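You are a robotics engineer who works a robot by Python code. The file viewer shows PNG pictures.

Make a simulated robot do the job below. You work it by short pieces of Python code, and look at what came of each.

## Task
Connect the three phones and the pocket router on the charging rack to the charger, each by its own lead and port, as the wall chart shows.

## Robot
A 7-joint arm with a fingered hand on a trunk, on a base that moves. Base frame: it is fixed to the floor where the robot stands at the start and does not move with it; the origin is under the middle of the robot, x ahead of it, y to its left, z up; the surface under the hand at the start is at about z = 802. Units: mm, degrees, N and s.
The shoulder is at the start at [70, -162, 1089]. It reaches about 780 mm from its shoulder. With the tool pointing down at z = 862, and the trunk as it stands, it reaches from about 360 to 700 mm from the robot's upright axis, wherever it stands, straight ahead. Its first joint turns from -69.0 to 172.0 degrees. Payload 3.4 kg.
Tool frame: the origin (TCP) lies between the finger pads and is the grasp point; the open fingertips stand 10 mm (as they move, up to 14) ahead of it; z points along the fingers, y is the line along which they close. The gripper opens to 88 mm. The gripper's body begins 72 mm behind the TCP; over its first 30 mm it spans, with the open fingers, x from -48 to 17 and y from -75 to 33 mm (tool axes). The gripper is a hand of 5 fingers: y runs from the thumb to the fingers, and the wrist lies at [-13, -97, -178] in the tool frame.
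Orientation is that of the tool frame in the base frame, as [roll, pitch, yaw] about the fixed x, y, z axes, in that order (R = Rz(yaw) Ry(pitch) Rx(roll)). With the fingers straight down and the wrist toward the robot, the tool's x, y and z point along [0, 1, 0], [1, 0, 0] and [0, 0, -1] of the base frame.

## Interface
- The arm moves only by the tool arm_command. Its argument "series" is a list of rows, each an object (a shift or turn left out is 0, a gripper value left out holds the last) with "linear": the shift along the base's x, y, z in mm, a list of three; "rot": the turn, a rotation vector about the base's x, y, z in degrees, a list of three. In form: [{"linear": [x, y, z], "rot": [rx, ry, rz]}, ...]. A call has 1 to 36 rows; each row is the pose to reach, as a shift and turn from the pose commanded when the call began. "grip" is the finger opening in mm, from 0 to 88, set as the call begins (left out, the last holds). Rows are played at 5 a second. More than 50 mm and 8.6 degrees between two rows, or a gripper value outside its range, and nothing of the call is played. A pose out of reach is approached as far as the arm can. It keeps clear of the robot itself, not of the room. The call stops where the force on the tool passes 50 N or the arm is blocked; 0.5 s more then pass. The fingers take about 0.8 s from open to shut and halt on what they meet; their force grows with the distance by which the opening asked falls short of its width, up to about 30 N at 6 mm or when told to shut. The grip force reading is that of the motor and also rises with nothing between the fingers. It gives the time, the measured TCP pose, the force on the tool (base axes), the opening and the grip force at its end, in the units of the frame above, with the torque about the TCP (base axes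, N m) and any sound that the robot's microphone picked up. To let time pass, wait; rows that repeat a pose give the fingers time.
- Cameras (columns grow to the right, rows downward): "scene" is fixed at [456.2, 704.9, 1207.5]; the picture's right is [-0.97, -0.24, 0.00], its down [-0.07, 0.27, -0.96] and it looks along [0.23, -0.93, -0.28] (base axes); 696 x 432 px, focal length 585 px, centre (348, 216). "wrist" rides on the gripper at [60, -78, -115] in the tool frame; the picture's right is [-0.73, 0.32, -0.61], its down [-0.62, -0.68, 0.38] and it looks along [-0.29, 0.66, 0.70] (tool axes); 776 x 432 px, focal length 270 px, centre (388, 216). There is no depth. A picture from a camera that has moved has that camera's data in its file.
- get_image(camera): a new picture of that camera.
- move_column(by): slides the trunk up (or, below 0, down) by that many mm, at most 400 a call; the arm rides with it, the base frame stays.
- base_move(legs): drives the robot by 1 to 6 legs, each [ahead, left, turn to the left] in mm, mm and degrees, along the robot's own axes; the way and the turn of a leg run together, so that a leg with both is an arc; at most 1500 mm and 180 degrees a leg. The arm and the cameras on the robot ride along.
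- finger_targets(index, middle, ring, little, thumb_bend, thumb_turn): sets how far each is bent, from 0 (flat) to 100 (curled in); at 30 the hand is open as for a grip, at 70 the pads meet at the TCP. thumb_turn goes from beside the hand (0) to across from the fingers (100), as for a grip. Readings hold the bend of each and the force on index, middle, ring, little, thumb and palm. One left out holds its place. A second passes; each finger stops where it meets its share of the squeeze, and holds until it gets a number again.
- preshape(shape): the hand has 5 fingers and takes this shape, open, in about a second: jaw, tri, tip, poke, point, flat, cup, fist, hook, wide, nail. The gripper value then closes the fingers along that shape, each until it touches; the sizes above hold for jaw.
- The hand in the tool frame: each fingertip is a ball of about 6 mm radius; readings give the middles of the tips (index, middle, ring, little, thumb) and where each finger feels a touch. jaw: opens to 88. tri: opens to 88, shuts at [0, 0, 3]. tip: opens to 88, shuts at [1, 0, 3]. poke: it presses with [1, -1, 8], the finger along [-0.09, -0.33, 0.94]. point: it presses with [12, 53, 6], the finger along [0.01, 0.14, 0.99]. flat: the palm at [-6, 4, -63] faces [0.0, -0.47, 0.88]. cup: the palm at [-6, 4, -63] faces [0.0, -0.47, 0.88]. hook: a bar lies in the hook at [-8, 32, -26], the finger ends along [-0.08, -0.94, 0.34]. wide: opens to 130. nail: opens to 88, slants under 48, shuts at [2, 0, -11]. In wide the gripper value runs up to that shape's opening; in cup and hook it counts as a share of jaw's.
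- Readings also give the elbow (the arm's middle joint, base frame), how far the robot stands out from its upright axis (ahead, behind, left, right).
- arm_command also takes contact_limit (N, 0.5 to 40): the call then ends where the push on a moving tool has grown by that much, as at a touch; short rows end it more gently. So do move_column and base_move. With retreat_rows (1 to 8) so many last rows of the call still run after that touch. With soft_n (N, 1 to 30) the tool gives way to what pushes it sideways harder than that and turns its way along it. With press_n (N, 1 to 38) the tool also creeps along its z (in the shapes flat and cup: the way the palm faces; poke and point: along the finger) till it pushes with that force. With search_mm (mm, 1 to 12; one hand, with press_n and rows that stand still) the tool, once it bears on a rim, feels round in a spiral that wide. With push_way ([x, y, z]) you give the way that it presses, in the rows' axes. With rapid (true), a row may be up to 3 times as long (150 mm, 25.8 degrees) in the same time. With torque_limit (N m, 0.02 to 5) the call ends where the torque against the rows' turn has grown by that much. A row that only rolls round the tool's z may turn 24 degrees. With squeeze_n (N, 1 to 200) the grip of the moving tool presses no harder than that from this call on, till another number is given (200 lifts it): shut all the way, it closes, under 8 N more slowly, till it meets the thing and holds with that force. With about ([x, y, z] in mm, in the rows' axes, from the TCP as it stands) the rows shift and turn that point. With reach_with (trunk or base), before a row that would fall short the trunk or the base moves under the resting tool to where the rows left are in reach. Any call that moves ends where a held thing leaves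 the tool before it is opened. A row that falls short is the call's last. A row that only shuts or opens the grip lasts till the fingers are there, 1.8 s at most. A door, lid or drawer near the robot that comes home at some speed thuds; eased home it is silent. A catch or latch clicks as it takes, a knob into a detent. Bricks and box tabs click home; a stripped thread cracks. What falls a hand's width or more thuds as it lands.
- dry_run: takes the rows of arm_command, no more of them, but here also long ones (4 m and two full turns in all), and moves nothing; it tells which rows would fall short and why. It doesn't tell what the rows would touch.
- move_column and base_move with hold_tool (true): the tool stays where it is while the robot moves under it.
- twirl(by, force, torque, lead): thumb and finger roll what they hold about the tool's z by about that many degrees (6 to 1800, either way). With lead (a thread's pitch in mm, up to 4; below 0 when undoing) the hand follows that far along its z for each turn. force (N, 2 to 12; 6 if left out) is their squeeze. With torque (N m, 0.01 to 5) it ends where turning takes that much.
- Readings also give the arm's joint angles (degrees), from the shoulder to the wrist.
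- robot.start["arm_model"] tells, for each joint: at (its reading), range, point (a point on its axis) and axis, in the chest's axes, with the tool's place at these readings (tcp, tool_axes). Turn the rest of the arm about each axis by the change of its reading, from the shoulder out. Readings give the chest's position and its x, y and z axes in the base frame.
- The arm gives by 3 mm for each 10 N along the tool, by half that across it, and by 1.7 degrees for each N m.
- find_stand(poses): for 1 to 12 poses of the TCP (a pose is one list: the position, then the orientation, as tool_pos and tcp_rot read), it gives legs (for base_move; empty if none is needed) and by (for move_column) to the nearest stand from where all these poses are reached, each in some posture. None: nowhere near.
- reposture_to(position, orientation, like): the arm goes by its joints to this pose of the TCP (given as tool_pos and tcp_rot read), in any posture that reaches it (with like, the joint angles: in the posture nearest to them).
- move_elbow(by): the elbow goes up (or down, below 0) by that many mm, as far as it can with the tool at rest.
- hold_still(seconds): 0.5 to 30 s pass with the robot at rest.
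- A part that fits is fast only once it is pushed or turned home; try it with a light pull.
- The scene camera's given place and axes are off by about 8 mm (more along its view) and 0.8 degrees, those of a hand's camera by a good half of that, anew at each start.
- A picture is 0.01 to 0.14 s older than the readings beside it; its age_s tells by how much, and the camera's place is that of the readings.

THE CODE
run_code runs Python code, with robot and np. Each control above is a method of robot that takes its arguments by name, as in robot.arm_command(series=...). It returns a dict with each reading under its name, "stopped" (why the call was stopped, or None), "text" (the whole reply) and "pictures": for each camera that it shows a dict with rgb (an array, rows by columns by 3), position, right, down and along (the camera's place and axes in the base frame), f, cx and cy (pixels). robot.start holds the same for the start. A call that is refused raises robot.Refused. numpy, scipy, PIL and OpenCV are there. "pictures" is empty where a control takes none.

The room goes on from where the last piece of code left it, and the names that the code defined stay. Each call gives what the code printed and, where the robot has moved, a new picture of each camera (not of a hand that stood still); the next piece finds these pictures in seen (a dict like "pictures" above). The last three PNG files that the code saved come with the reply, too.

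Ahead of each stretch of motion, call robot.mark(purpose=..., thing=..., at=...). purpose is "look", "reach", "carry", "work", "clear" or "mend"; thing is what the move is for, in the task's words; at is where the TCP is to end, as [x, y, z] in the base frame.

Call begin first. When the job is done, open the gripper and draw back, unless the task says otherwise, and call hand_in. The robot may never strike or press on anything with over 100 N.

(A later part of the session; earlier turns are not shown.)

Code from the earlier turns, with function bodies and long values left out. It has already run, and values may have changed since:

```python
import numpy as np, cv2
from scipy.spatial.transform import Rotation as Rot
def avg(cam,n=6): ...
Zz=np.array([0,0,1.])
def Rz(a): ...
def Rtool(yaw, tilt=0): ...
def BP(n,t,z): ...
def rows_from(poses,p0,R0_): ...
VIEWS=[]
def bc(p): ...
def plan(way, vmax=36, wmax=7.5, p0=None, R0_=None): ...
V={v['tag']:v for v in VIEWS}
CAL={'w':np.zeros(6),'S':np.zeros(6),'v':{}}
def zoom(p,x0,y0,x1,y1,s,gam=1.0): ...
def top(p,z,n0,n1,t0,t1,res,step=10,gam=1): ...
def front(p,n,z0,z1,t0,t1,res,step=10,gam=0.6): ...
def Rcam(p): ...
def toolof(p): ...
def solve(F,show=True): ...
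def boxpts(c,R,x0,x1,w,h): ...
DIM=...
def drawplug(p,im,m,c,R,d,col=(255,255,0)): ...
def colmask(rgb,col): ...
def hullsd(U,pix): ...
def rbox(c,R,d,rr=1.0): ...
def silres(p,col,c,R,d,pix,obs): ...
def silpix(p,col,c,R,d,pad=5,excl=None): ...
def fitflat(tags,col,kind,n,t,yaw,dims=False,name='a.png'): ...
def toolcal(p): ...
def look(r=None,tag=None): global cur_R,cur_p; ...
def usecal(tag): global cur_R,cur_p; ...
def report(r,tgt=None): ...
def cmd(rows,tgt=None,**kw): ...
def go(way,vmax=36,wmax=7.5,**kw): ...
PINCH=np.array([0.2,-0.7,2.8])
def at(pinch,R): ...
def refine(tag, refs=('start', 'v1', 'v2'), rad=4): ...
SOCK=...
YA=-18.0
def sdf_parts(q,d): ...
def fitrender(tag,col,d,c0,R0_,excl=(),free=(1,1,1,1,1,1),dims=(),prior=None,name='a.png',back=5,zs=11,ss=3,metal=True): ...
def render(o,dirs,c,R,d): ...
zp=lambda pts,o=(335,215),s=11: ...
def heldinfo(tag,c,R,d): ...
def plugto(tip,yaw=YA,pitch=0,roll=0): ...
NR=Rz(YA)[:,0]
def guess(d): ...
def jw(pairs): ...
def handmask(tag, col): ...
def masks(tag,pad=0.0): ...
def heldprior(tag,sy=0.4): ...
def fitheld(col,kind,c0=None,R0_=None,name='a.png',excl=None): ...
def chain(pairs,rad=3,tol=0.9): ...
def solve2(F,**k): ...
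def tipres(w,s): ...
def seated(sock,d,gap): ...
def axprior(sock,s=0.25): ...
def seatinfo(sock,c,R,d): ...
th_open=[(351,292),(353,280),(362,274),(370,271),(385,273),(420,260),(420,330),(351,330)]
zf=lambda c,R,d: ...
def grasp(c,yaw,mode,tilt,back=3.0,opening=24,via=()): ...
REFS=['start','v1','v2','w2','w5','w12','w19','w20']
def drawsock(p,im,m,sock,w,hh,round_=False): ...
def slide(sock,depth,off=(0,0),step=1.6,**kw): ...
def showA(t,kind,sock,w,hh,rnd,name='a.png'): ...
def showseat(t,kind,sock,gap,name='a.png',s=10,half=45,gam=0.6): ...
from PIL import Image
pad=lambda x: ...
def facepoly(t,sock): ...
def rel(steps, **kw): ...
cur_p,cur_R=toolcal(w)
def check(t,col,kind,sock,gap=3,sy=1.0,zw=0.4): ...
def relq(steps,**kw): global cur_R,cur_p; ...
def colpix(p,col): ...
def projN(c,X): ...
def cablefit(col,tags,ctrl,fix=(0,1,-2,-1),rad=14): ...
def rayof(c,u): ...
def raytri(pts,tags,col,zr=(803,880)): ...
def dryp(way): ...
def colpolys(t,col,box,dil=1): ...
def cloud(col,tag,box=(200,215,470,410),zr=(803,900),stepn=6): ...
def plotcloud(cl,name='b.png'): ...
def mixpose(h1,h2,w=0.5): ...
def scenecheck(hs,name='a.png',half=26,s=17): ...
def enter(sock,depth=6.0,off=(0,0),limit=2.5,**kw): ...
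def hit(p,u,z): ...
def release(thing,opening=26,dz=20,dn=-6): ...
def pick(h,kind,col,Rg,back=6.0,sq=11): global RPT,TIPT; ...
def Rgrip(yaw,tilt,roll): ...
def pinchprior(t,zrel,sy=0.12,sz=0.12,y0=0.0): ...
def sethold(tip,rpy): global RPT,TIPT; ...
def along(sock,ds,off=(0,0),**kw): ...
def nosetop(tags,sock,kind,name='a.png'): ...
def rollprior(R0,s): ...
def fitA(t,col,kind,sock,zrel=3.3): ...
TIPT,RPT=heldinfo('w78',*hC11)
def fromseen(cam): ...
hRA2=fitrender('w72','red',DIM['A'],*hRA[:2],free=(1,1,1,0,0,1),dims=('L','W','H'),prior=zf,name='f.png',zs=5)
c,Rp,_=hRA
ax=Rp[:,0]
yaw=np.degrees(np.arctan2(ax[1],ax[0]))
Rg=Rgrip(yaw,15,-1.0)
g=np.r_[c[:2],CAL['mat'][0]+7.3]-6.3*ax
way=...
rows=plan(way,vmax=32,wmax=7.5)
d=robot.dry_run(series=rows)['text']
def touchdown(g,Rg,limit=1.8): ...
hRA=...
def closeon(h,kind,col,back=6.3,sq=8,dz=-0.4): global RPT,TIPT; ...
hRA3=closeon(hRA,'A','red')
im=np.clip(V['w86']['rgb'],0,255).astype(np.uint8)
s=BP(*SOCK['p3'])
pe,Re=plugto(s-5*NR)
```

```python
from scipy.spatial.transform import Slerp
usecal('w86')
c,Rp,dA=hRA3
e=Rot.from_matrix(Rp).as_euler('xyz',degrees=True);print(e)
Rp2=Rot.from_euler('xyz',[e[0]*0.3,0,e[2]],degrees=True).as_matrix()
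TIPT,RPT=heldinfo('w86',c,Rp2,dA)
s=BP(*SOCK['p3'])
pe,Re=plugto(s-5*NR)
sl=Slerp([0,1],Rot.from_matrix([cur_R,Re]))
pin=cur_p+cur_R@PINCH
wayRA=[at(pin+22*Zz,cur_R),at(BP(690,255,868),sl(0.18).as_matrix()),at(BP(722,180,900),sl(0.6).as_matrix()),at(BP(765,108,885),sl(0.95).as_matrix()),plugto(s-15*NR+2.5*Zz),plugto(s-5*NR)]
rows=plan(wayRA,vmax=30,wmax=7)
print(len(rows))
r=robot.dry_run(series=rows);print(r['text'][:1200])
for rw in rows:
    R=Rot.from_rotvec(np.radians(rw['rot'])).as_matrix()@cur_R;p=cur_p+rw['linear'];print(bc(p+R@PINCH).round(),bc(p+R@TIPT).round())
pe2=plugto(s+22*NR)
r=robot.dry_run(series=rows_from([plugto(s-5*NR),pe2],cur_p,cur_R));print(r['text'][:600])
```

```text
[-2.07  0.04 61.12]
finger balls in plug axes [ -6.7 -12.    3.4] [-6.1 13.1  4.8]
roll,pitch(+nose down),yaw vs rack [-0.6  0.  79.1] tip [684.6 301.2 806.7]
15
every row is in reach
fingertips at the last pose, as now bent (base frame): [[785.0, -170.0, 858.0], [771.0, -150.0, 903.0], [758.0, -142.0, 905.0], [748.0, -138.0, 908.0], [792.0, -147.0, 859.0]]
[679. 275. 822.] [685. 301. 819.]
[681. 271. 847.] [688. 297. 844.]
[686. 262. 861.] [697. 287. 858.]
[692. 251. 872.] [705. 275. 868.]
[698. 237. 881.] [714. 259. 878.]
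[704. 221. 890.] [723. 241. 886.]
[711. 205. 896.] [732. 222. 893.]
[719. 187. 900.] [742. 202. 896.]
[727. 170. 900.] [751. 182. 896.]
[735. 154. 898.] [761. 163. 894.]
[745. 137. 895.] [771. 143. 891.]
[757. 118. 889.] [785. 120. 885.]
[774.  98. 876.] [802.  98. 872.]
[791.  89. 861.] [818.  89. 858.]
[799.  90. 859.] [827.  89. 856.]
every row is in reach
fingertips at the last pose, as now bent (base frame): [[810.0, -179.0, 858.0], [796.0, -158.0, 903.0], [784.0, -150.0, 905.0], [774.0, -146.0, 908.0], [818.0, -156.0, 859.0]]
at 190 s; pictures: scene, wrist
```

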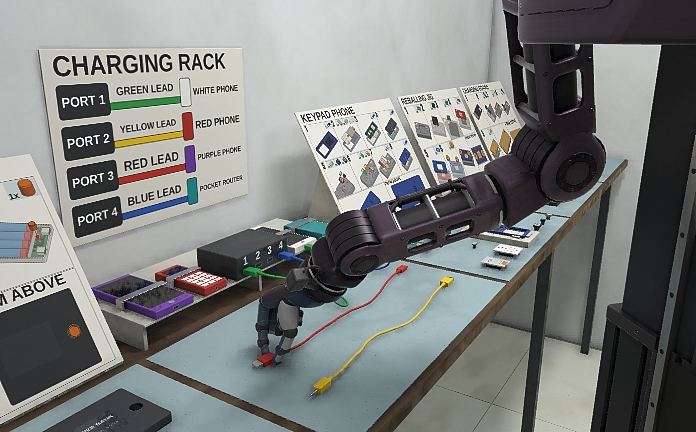

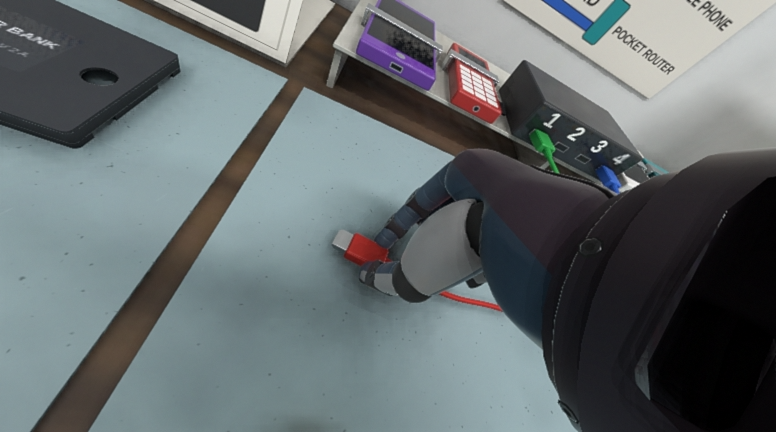

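```python
robot.mark(purpose='carry',thing='red lead, USB plug to port 3',at=[float(x) for x in pe])
r=go(wayRA,vmax=24,wmax=6)
t=VIEWS[-1]['tag'];refine(t,tuple(REFS));usecal(t)
print('tip',bc(cur_p+cur_R@TIPT))
hh=fitA(t,'red','A','p3',zrel=4.0)
showA(t,'A','p3',12.6,5.1,False)
```

```text
w87 err [-0.6 -0.2  0. ] [-0.1 -0.3  0.3] bench [797.8  88.8 861.8] F [ 1.4 -0.3  0.2] T [ 0.01 -0.01  0.  ] w 11.1 ff 8.3 [6.9, 0.0, 0.0, 0.1, 6.9, 0.0] stop None t 194.4 q [ 10   3  54  81 -44 -74  94]
    fingertips: [[1.2, 12.0, 2.8], [-6.9, -2.3, -51.0], [-21.0, -2.8, -55.3], [-30.9, -3.7, -59.3], [0.8, -12.7, 2.4]]
    touch: [[1.1, 8.2, 3.9], -, -, -, [0.9, -7.3, 3.5]]
    joints allow a turn about the tool's z of: [150.0, -360.0]
w87 103 specks [1.18 1.07 0.17] [-0.04 -0.03 -0.05]
tip [827.3   89.84 856.02]
w87 fit [ 1.21 -1.33 -0.66  0.34  5.95 -8.5 ] sd [0.04 0.06 0.09 0.26 0.49 0.35] cost 1215 1600
finger balls in plug axes [ -6.4 -11.8   3.8] [-9.3 12.8  3.7]
roll,pitch(+nose down),yaw vs rack [-0.1  5.6 -8.3] tip [828.2  85.5 853.2]
at 194 s; pictures: scene, wrist, f.png, a.png
```

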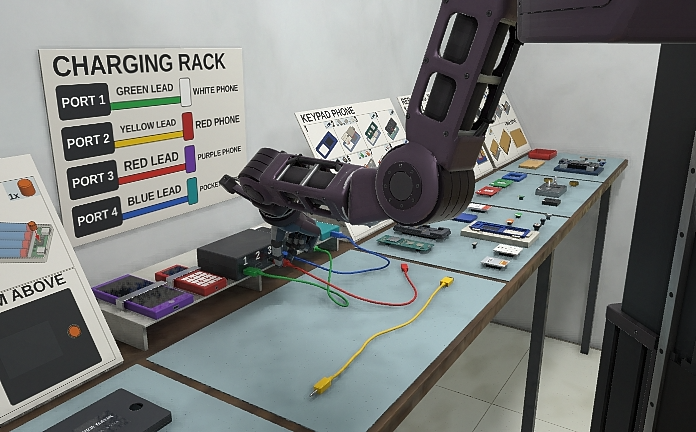

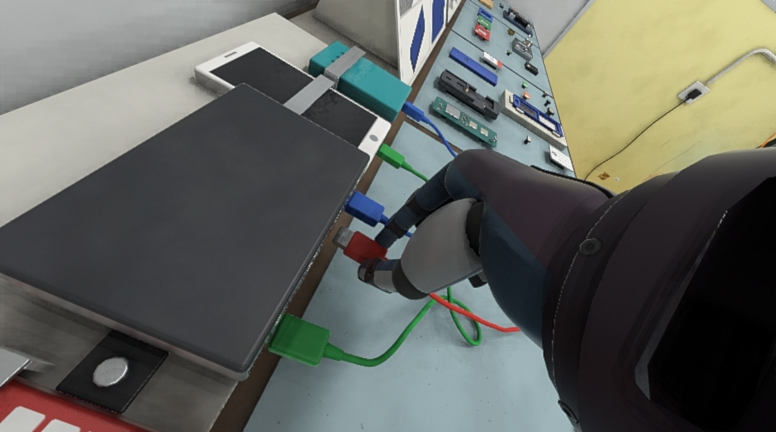

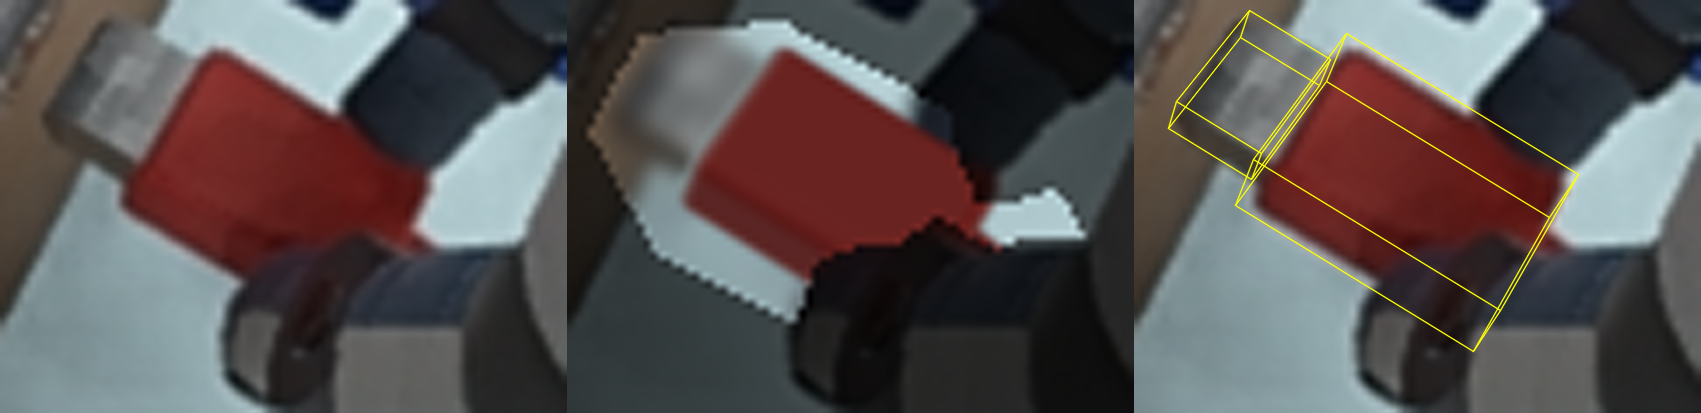

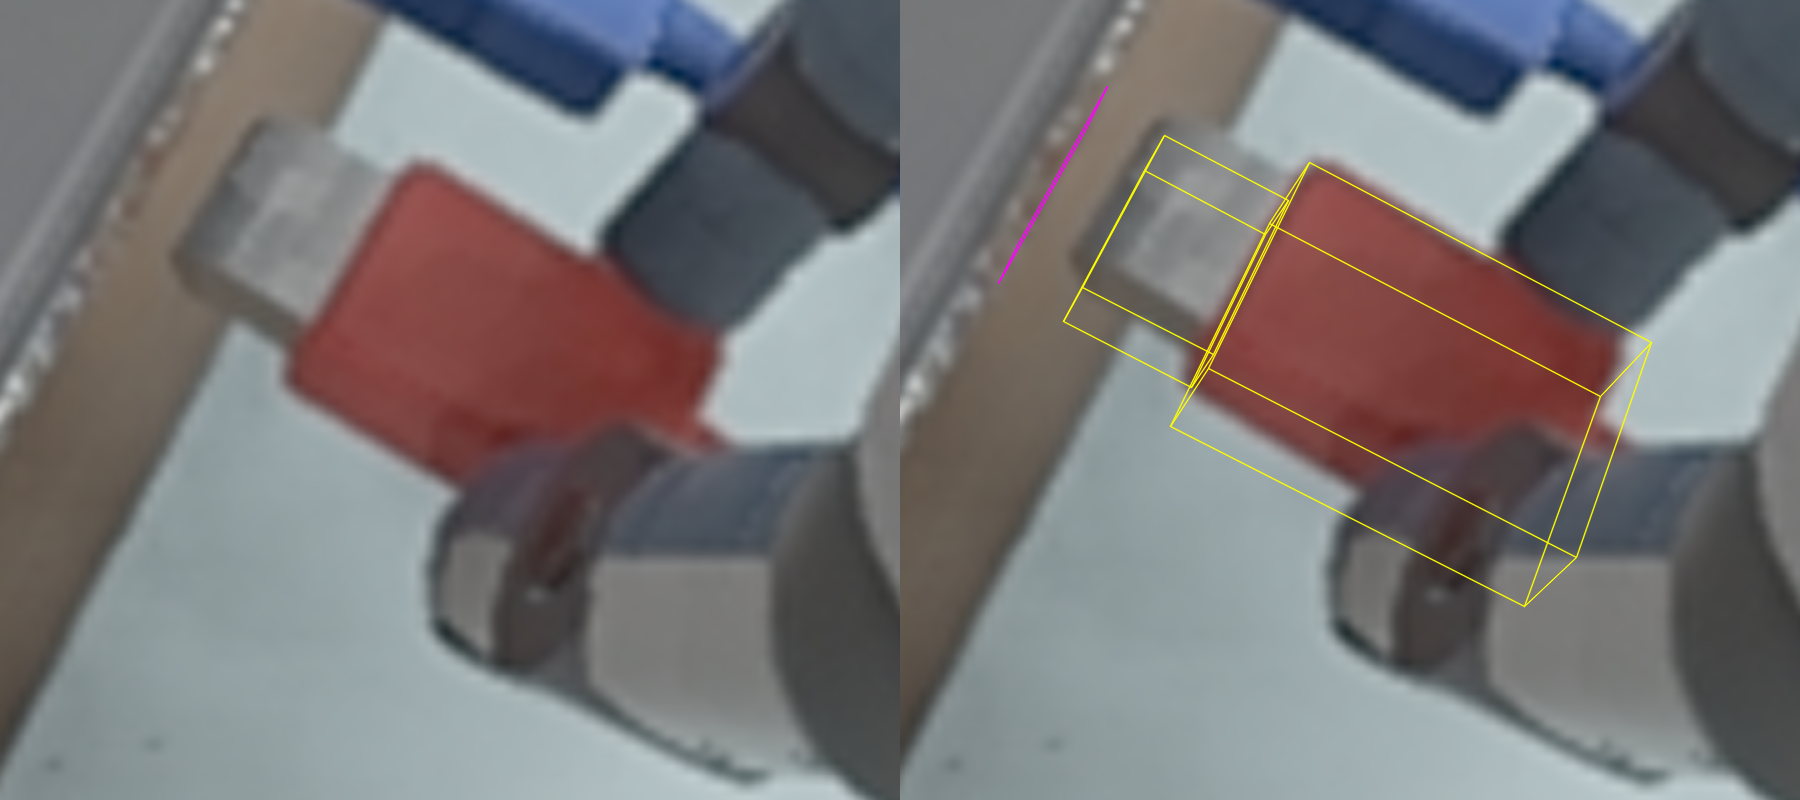

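```python
V['sc']=avg('scene',10);V['sc']['tag']='sc'
g=(*guess(DIM['A']),DIM['A'])
# alternative fits with fixed pitch
alts=[]
for pt in (0,-5):
    c0,R0=hh[0],Rz(YA)@Rot.from_euler('xyz',[0,pt,-5],degrees=True).as_matrix()
    pr=lambda c,R,d:np.r_[pinchprior('w87',4.0,0.08,0.08)(c,R,d),rollprior(R0,0.3)(c,R,d),(np.degrees(-np.arcsin(R[2,0]))-pt)/0.05]
    h_=fitrender('w87','red',DIM['A'],c0,R0,excl=masks('w87')+[facepoly('w87','p3')],prior=pr,name=None);heldinfo('w87',*h_);alts.append(h_)
scenecheck([hh]+alts)
```

```text
w87 fit [0.05 0.47 0.68 0.34 0.02 0.03] sd [0.05 0.05 0.07 0.26 0.05 0.17] cost 1300 1651
finger balls in plug axes [ -6.7 -11.8   3.8] [-8.2 12.8  3.8]
roll,pitch(+nose down),yaw vs rack [ 0.3  0.  -5. ] tip [828.5  87.1 855.9]
w87 fit [-0.29  0.85  1.18  0.61  0.01  1.85] sd [0.04 0.05 0.07 0.27 0.05 0.22] cost 1344 1650
finger balls in plug axes [ -6.3 -12.    4. ] [-7.  12.7  3.9]
roll,pitch(+nose down),yaw vs rack [ 0.4 -5.  -3.1] tip [828.1  88.2 858.2]
at 194 s; pictures: a.png
```

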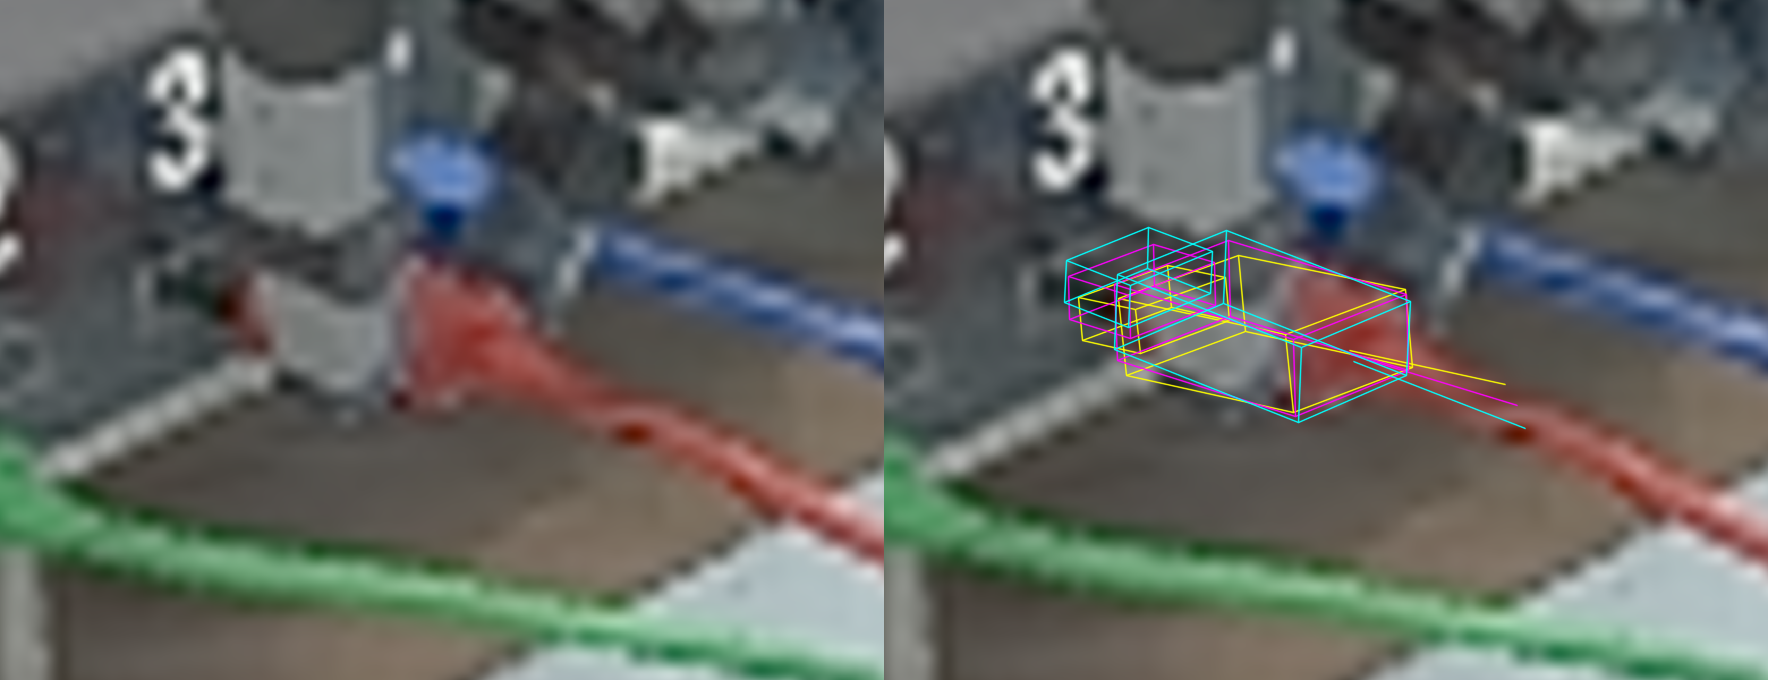

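```python
hm=mixpose(alts[0],alts[1],0.6)
TIPT,RPT=heldinfo('w87',*hm)
robot.mark(purpose='work',thing='red lead, USB plug into port 3',at=[float(x) for x in plugto(s+8.5*NR)[0]])
t=enter('p3',depth=6.0,limit=2.5)
hh=fitA(t,'red','A','p3',zrel=3.9);seatinfo('p3',*hh)
showA(t,'A','p3',12.6,5.1,False)
```

```text
finger balls in plug axes [ -6.4 -11.9   3.9] [-7.5 12.8  3.9]
roll,pitch(+nose down),yaw vs rack [ 0.4 -3.  -3.9] tip [828.3  87.8 857.3]
w88 err [-3.7 -1.2 -1.5] [-0.2 -0.  -0.1] bench [804.9  87.8 860.4] F [-0.1  0.4 -0.3] T [-0.02  0.03  0.  ] w 11.0 ff 7.8 [7.2, 0.0, 0.0, 0.0, 6.7, 0.0] stop stopped in row 7: the force on the tool changed by as much as was asked; the commanded pose now lies on the row's line, as far along as the tool got t 196.3 q [ 10   5  53  79 -42 -74  90]
    fingertips: [[1.2, 12.0, 2.8], [-6.9, -2.3, -51.0], [-21.0, -2.8, -55.3], [-30.9, -3.7, -59.3], [-0.5, -11.9, 1.4]]
    touch: [[0.9, 7.0, 3.0], -, -, -, [-0.4, -7.6, 3.8]]
    joints allow a turn about the tool's z of: [130.0, -360.0]
    stopped in row 7: the force on the tool changed by as much as was asked; the commanded pose now lies on the row's line, as far along as the tool got
w88 108 specks [0.53 0.63 0.6 ] [0.05 0.05 0.08]
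tip (if held as before) [834.49  88.24 854.71] (831.7, 88.85, 855.65)
w88 fit [-1.06 -0.3  -0.03  0.44  3.91 -1.07] sd [0.04 0.06 0.08 0.26 0.47 0.33] cost 683 1470
finger balls in plug axes [ -5.4 -11.7   3.7] [-8.4 12.1  4. ]
roll,pitch(+nose down),yaw vs rack [ 0.3  3.9 -1.1] tip [833.4  87.6 853.3]
p3 gap 6.8 front [824.9  87.8 853.9] roll,pitch,yaw [ 0.3  3.9 -1.1]
at 196 s; pictures: scene, wrist, f.png, a.png
```

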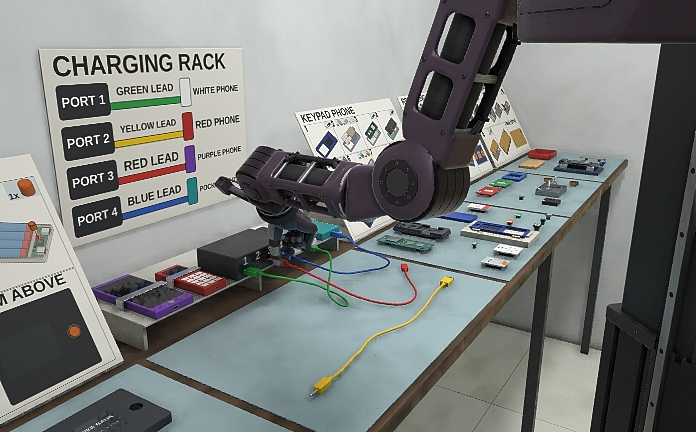

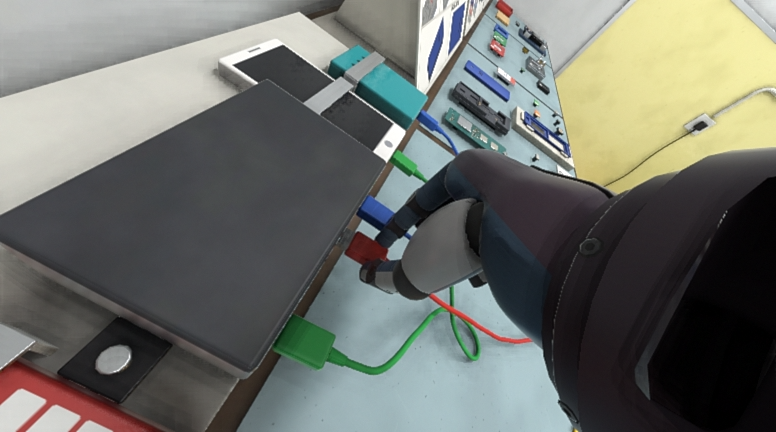

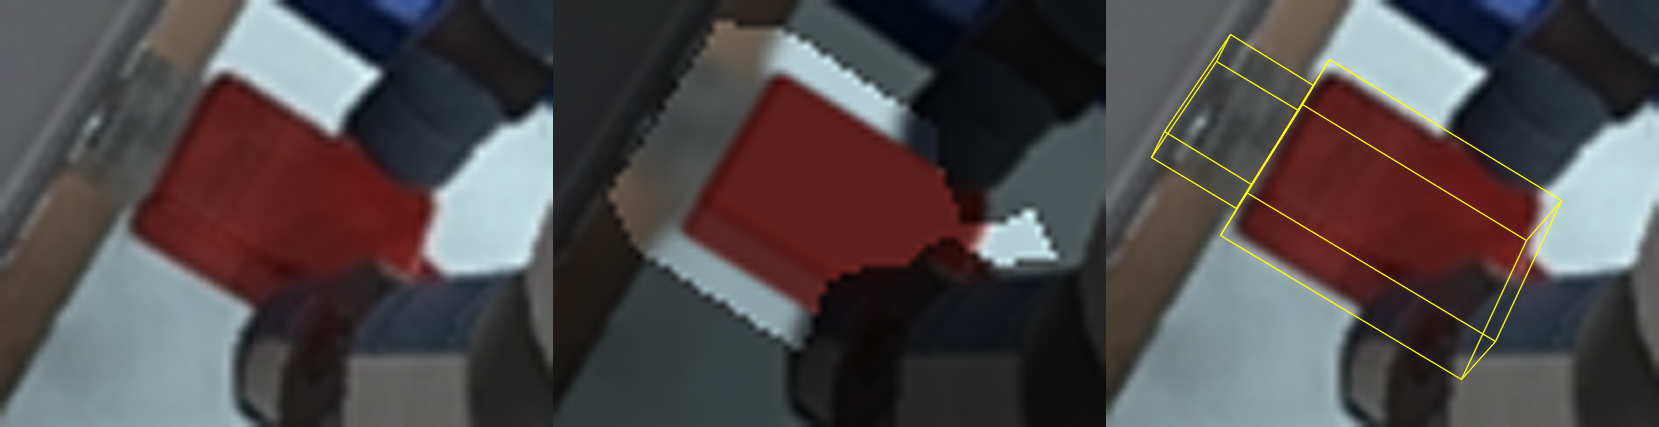

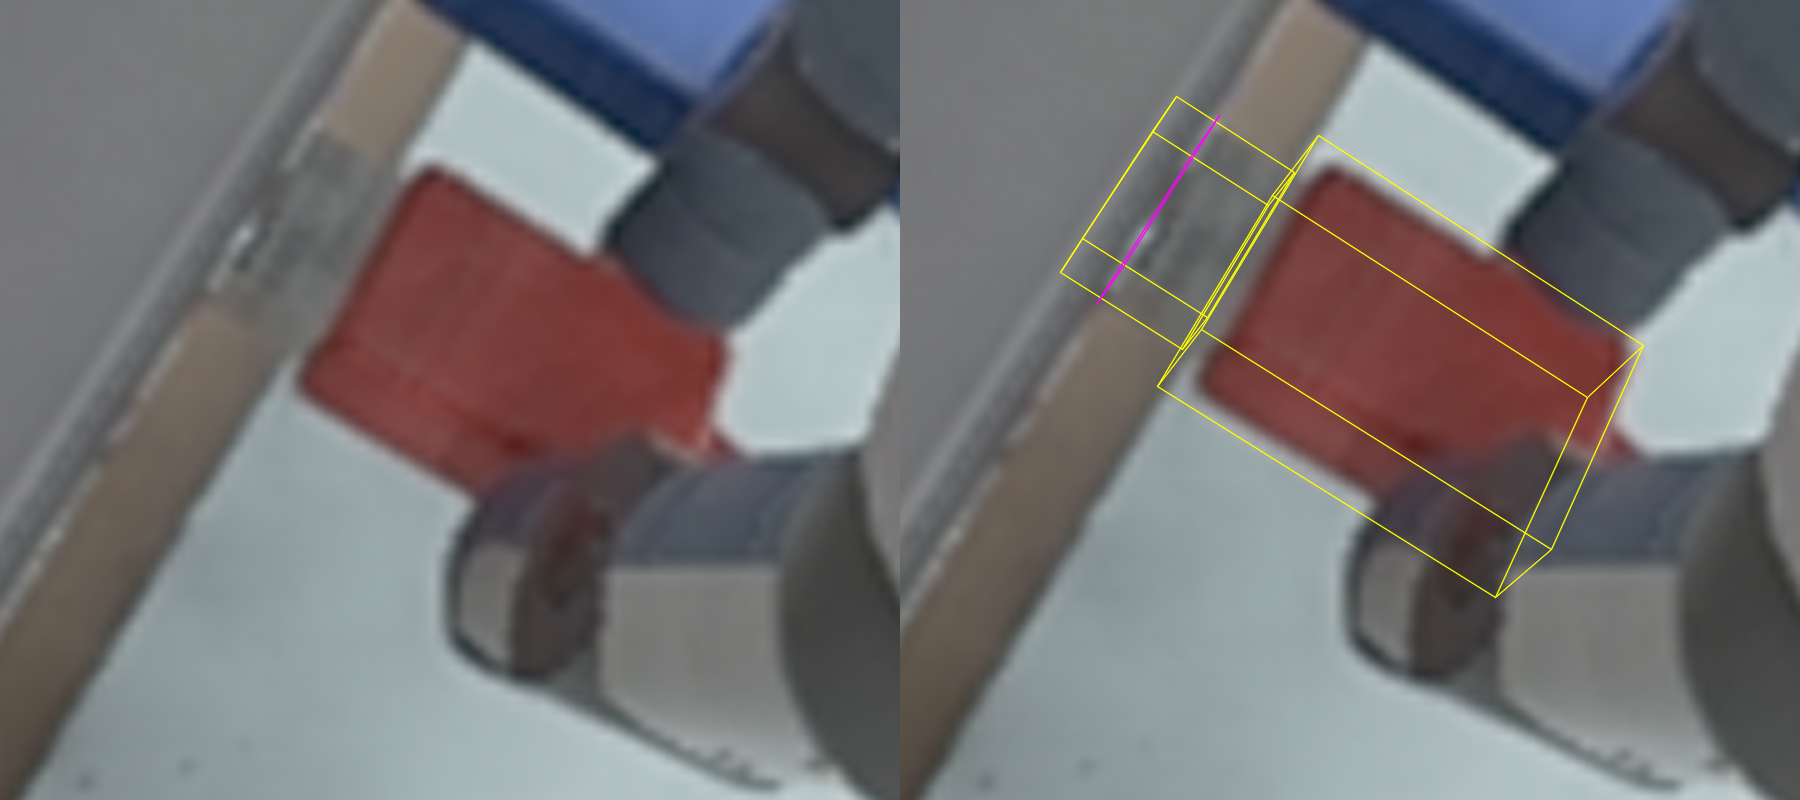

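```python
V['sc']=avg('scene',10);V['sc']['tag']='sc'
def pitchfits(t,col,kind,sock,h0,pts,zrel=3.9,yaw0=0):
    out=[]
    for pt in pts:
        c0,R0=h0[0],Rz(YA)@Rot.from_euler('xyz',[0,pt,yaw0],degrees=True).as_matrix()
        pr=lambda c,R,d:np.r_[pinchprior(t,zrel,0.08,0.08)(c,R,d),rollprior(R0,0.3)(c,R,d),(np.degrees(-np.arcsin(R[2,0]))-pt)/0.05]
        h_=fitrender(t,col,DIM[kind],c0,R0,excl=masks(t)+[facepoly(t,sock)],prior=pr,name=None);heldinfo(t,*h_);seatinfo(sock,*h_);out.append(h_)
    return out
alts=pitchfits('w88','red','A','p3',hh,(4,0,-4))
scenecheck(alts)
print(robot.hold_still.__doc__)
```

```text
w88 fit [ 0.   -0.   -0.01  0.41 -0.01 -1.15] sd [0.04 0.05 0.07 0.25 0.05 0.2 ] cost 677 1460
finger balls in plug axes [ -5.4 -11.7   3.7] [-8.4 12.1  4. ]
roll,pitch(+nose down),yaw vs rack [ 0.3  4.  -1.1] tip [833.4  87.5 853.2]
p3 gap 6.8 front [824.9  87.7 853.8] roll,pitch,yaw [ 0.3  4.  -1.1]
w88 fit [0.15 0.3  0.39 0.72 0.03 1.07] sd [0.05 0.05 0.07 0.26 0.05 0.22] cost 716 1459
finger balls in plug axes [ -5.8 -11.8   3.7] [-7.8 12.1  4.1]
roll,pitch(+nose down),yaw vs rack [0.7 0.  1.1] tip [833.6  88.6 855.1]
p3 gap 6.62 front [825.1  88.5 855.1] roll,pitch,yaw [0.7 0.  1.1]
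w88 fit [0.41 0.62 0.79 1.2  0.04 3.48] sd [0.05 0.05 0.07 0.26 0.05 0.23] cost 781 1454
finger balls in plug axes [ -6.2 -11.8   3.8] [-7.2 12.2  4.1]
roll,pitch(+nose down),yaw vs rack [ 1.  -4.   3.5] tip [833.7  89.8 856.9]
p3 gap 6.47 front [825.2  89.3 856.3] roll,pitch,yaw [ 1.  -4.   3.5]
None
at 196 s; pictures: a.png
```

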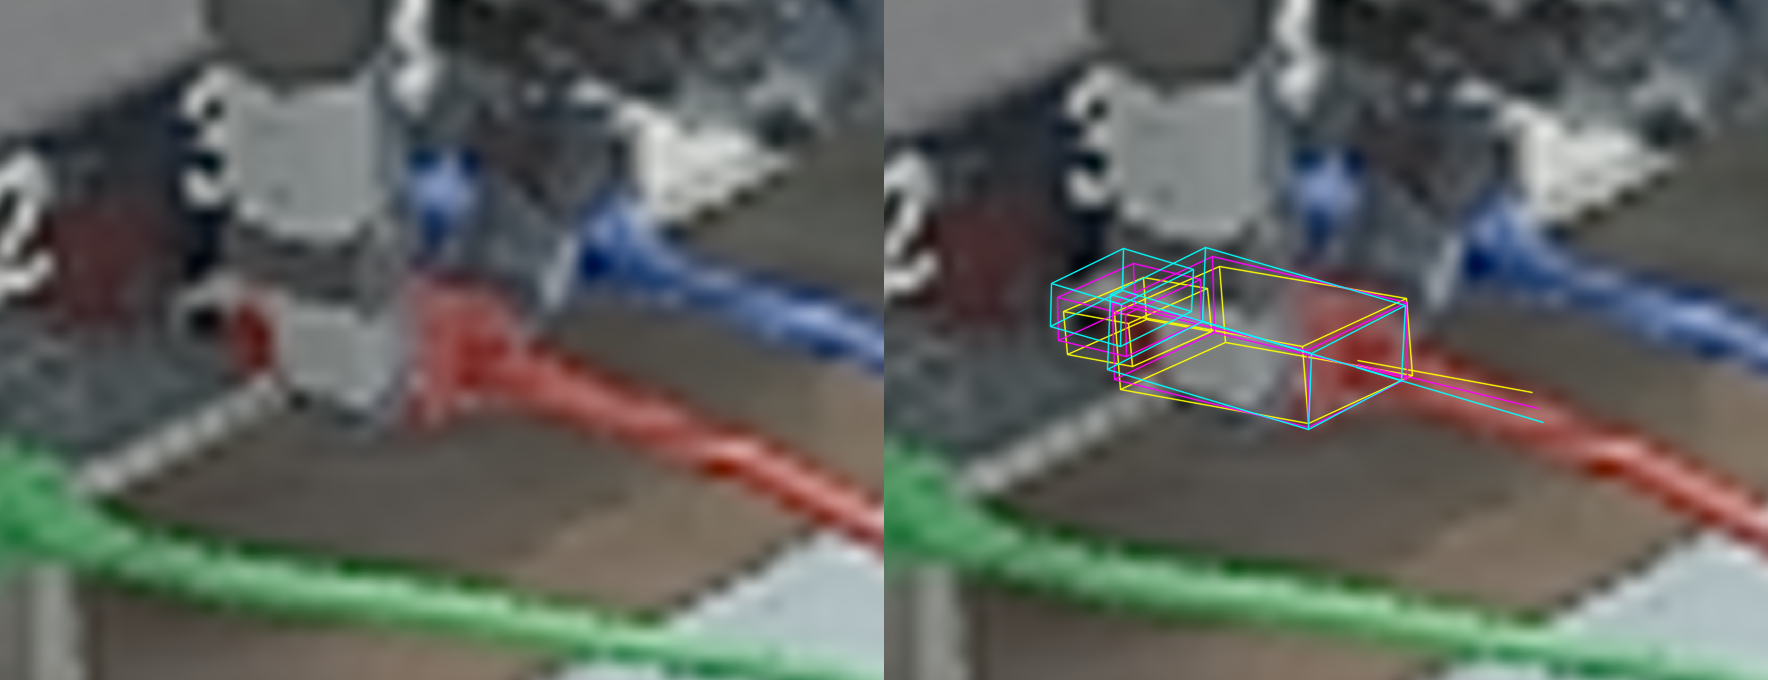

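```python
TIPT,RPT=heldinfo('w88',*mixpose(alts[1],alts[2],0.3))
t=rel([(1.3,0.1,0.2),(2.6,0.3,0.3),(3.9,0.5,0.3)],contact_limit=4)
alts=pitchfits(t,'red','A','p3',(*guess(DIM['A']),DIM['A']),(4,0,-4))
V['sc']=avg('scene',10);V['sc']['tag']='sc'
scenecheck(alts)
```

```text
finger balls in plug axes [ -5.9 -11.8   3.7] [-7.6 12.2  4.1]
roll,pitch(+nose down),yaw vs rack [ 0.8 -1.2  1.8] tip [833.6  89.  855.6]
w89 bench [806.   88.7 861.1] F [-3.4 -0.9 -0.1] T [ 0.01 -0.02  0.01] w 11.0 ff 8.3 [7.2, 0.1, 0.1, 0.0, 6.9, 0.0] stop stopped in row 3: the force on the tool changed by as much as was asked; the commanded pose now lies on the row's line, as far along as the tool got t 197.8 q [ 10   5  53  79 -42 -74  90]
    fingertips: [[1.2, 12.0, 2.8], [-6.9, -2.3, -51.0], [-21.0, -2.8, -55.3], [-30.9, -3.7, -59.3], [-0.5, -11.9, 1.4]]
    touch: [[0.9, 8.2, 3.5], -, -, -, [1.4, -8.2, 2.9]]
    joints allow a turn about the tool's z of: [130.0, -360.0]
    stopped in row 3: the force on the tool changed by as much as was asked; the commanded pose now lies on the row's line, as far along as the tool got
w89 106 specks [0.54 0.09 1.01] [0.02 0.05 0.01]
tip (if held as before) [834.6  89.3 856.7]
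w89 fit [-0.76 -0.28 -0.55  0.53  0.01 -0.23] sd [0.04 0.05 0.07 0.25 0.05 0.2 ] cost 685 1423
finger balls in plug axes [ -5.  -11.7   3.7] [-7.6 12.1  4. ]
roll,pitch(+nose down),yaw vs rack [ 0.5  4.  -0.2] tip [833.7  88.3 854.4]
p3 gap 6.45 front [825.3  88.4 855. ] roll,pitch,yaw [ 0.5  4.  -0.2]
w89 fit [-0.56 -0.03 -0.18  0.76  0.04  2.13] sd [0.05 0.05 0.07 0.26 0.05 0.22] cost 762 1422
finger balls in plug axes [ -5.5 -11.7   3.8] [-7.  12.2  4.2]
roll,pitch(+nose down),yaw vs rack [0.8 0.  2.1] tip [834.   89.4 856.1]
p3 gap 6.19 front [825.5  89.2 856.2] roll,pitch,yaw [0.8 0.  2.1]
w89 fit [-0.36  0.28  0.32  1.26  0.05  4.4 ] sd [0.05 0.05 0.07 0.26 0.05 0.24] cost 832 1415
finger balls in plug axes [ -5.9 -11.8   3.8] [-6.5 12.2  4.1]
roll,pitch(+nose down),yaw vs rack [ 1.  -4.   4.4] tip [834.1  90.6 858.1]
p3 gap 6.07 front [825.6  89.9 857.5] roll,pitch,yaw [ 1.  -4.   4.4]
at 198 s; pictures: scene, wrist, a.png
```

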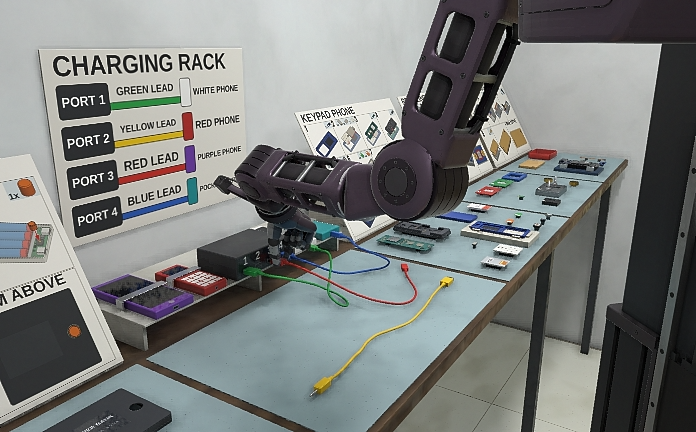

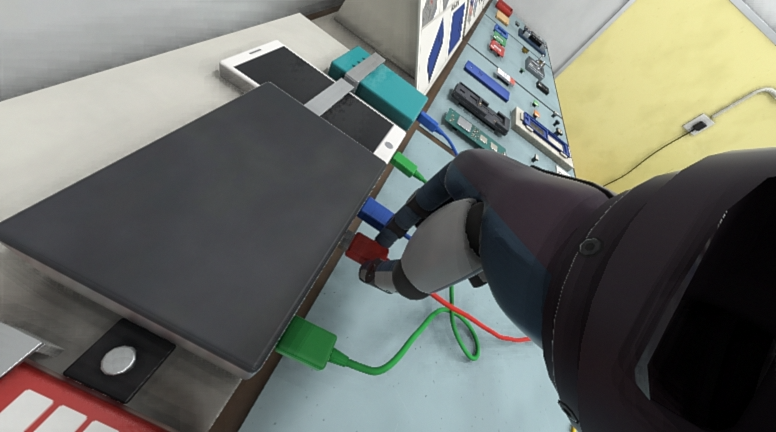

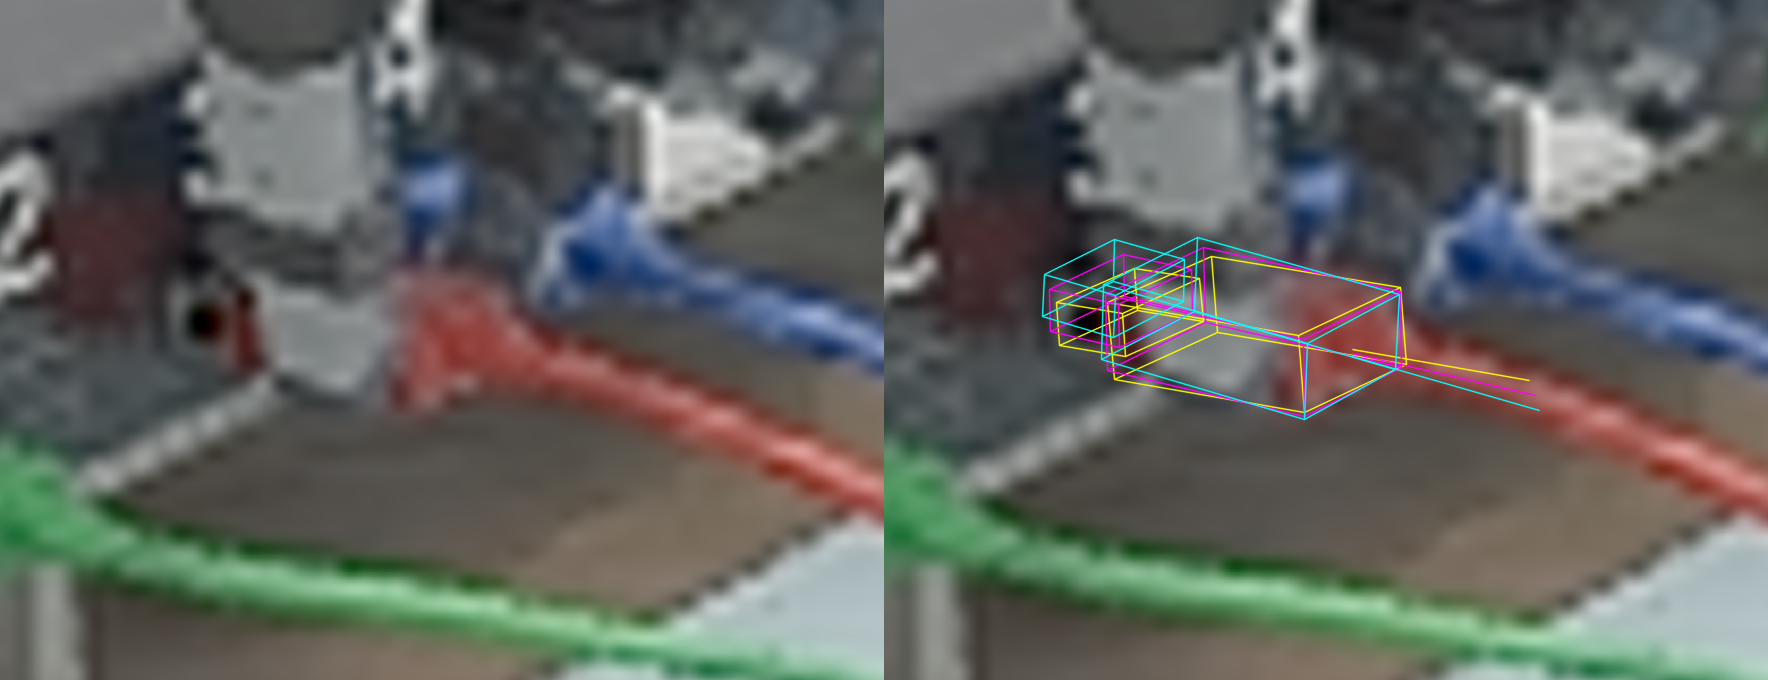

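```python
t='w89'
im=top(V[t],859.6,795,845,45,165,1/14,5,0.7).astype(np.uint8).copy()
Image.fromarray(im).save('a.png')
im,m=zoom(V[t],260,180,420,380,6,0.6);i0=im.copy()
for sk,gp in(('p1',0),('p4',0),('p3',6.2)):drawplug(V[t],im,m,*seated(sk,DIM['A'],gp))
Image.fromarray(np.hstack([i0,im])).save('b.png')
```

```text
at 198 s; pictures: a.png, b.png
```

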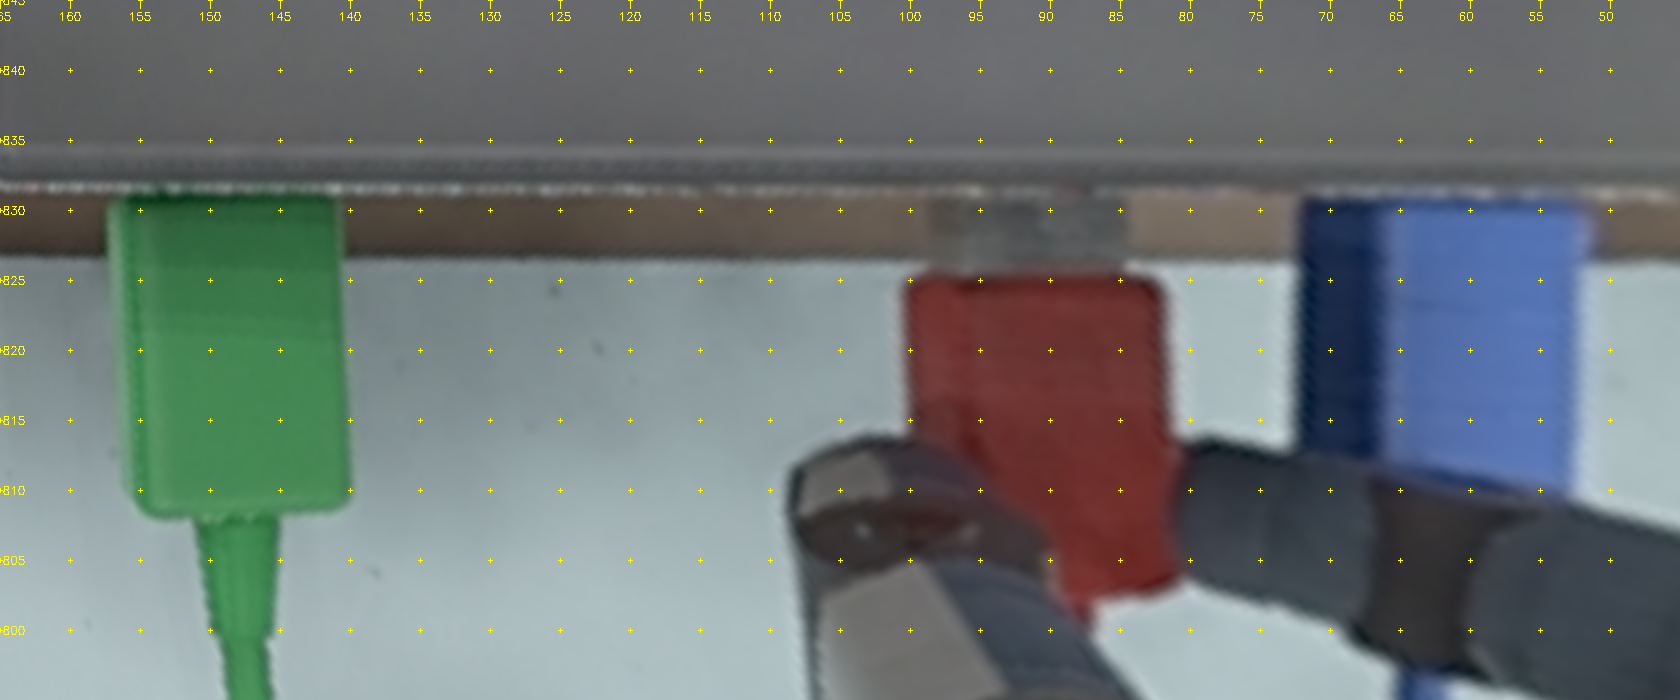

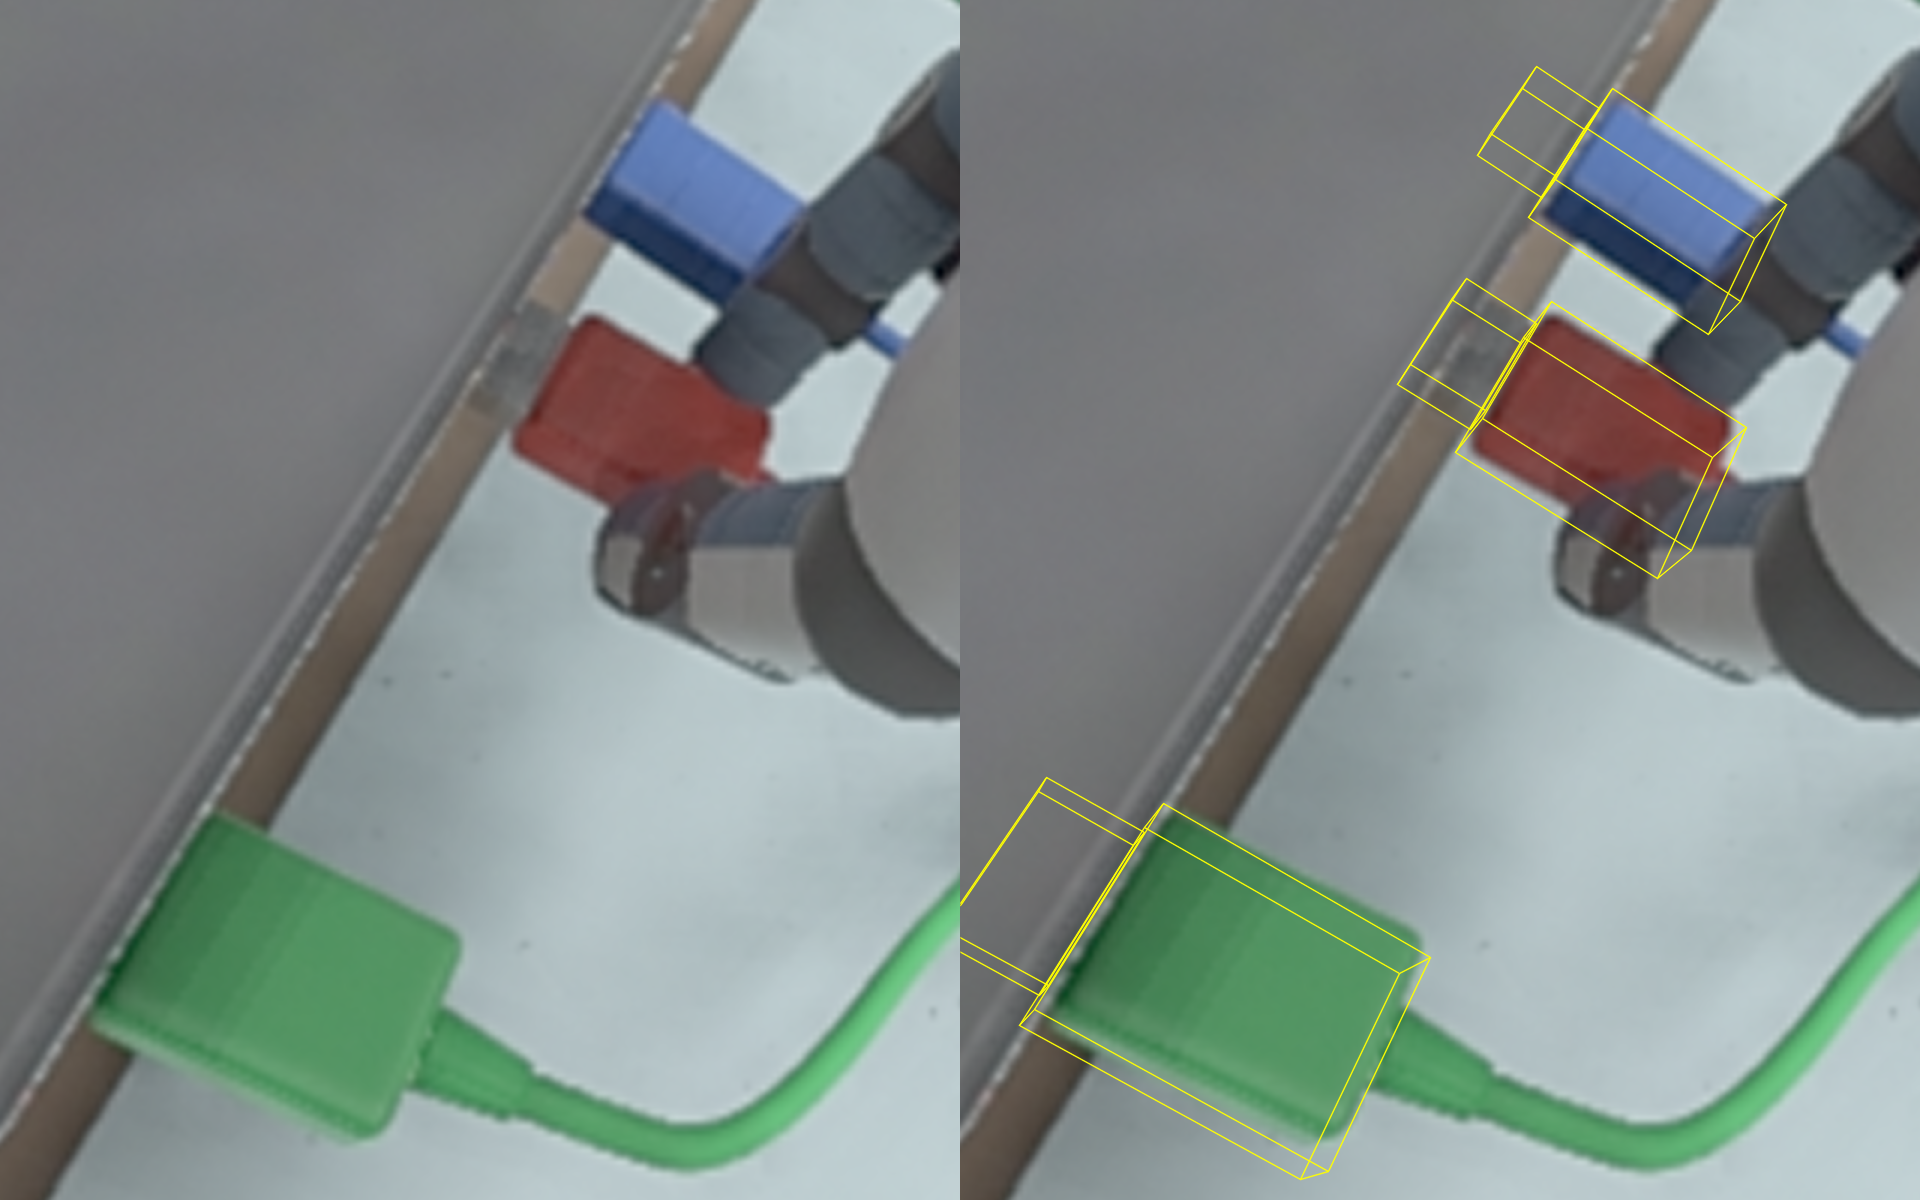

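```python
st=[(0,0.4,0),(0.5,0.9,-0.2)]+[(x,1.0+2.8*x/17,-0.2-2.4*x/17) for x in (2.5,5,7.5,10,12.5,15,17)]
t,r=relq(st,grip=0,squeeze_n=28,contact_limit=17)
refine(t,tuple(REFS));usecal(t)
im=top(V[t],859.6,795,845,45,165,1/14,5,0.7).astype(np.uint8).copy()
Image.fromarray(im).save('a.png')
```

```text
w90 bench [816.4  89.1 858.8] F [-14.6  -3.1   1.8] T [-0.04  0.05 -0.1 ] w 10.1 ff 27.4 [26.2, 0.0, 0.1, 0.0, 23.7, 0.0] stop None t 200.0 q [ 13   7  53  74 -43 -73  91]
    fingertips: [[0.2, 13.1, 3.2], [-7.3, -1.9, -48.6], [-21.0, -2.8, -55.3], [-30.9, -3.7, -59.3], [-2.8, -8.0, 0.9]]
    touch: [[0.5, 11.3, 3.5], -, -, -, [-3.2, -4.6, 1.1]]
    joints allow a turn about the tool's z of: [90.0, -210.0]
    heard: snap
w90 88 specks [1.24 1.24 0.79] [ 0.01  0.05 -0.03]
at 200 s; pictures: scene, wrist, a.png
```

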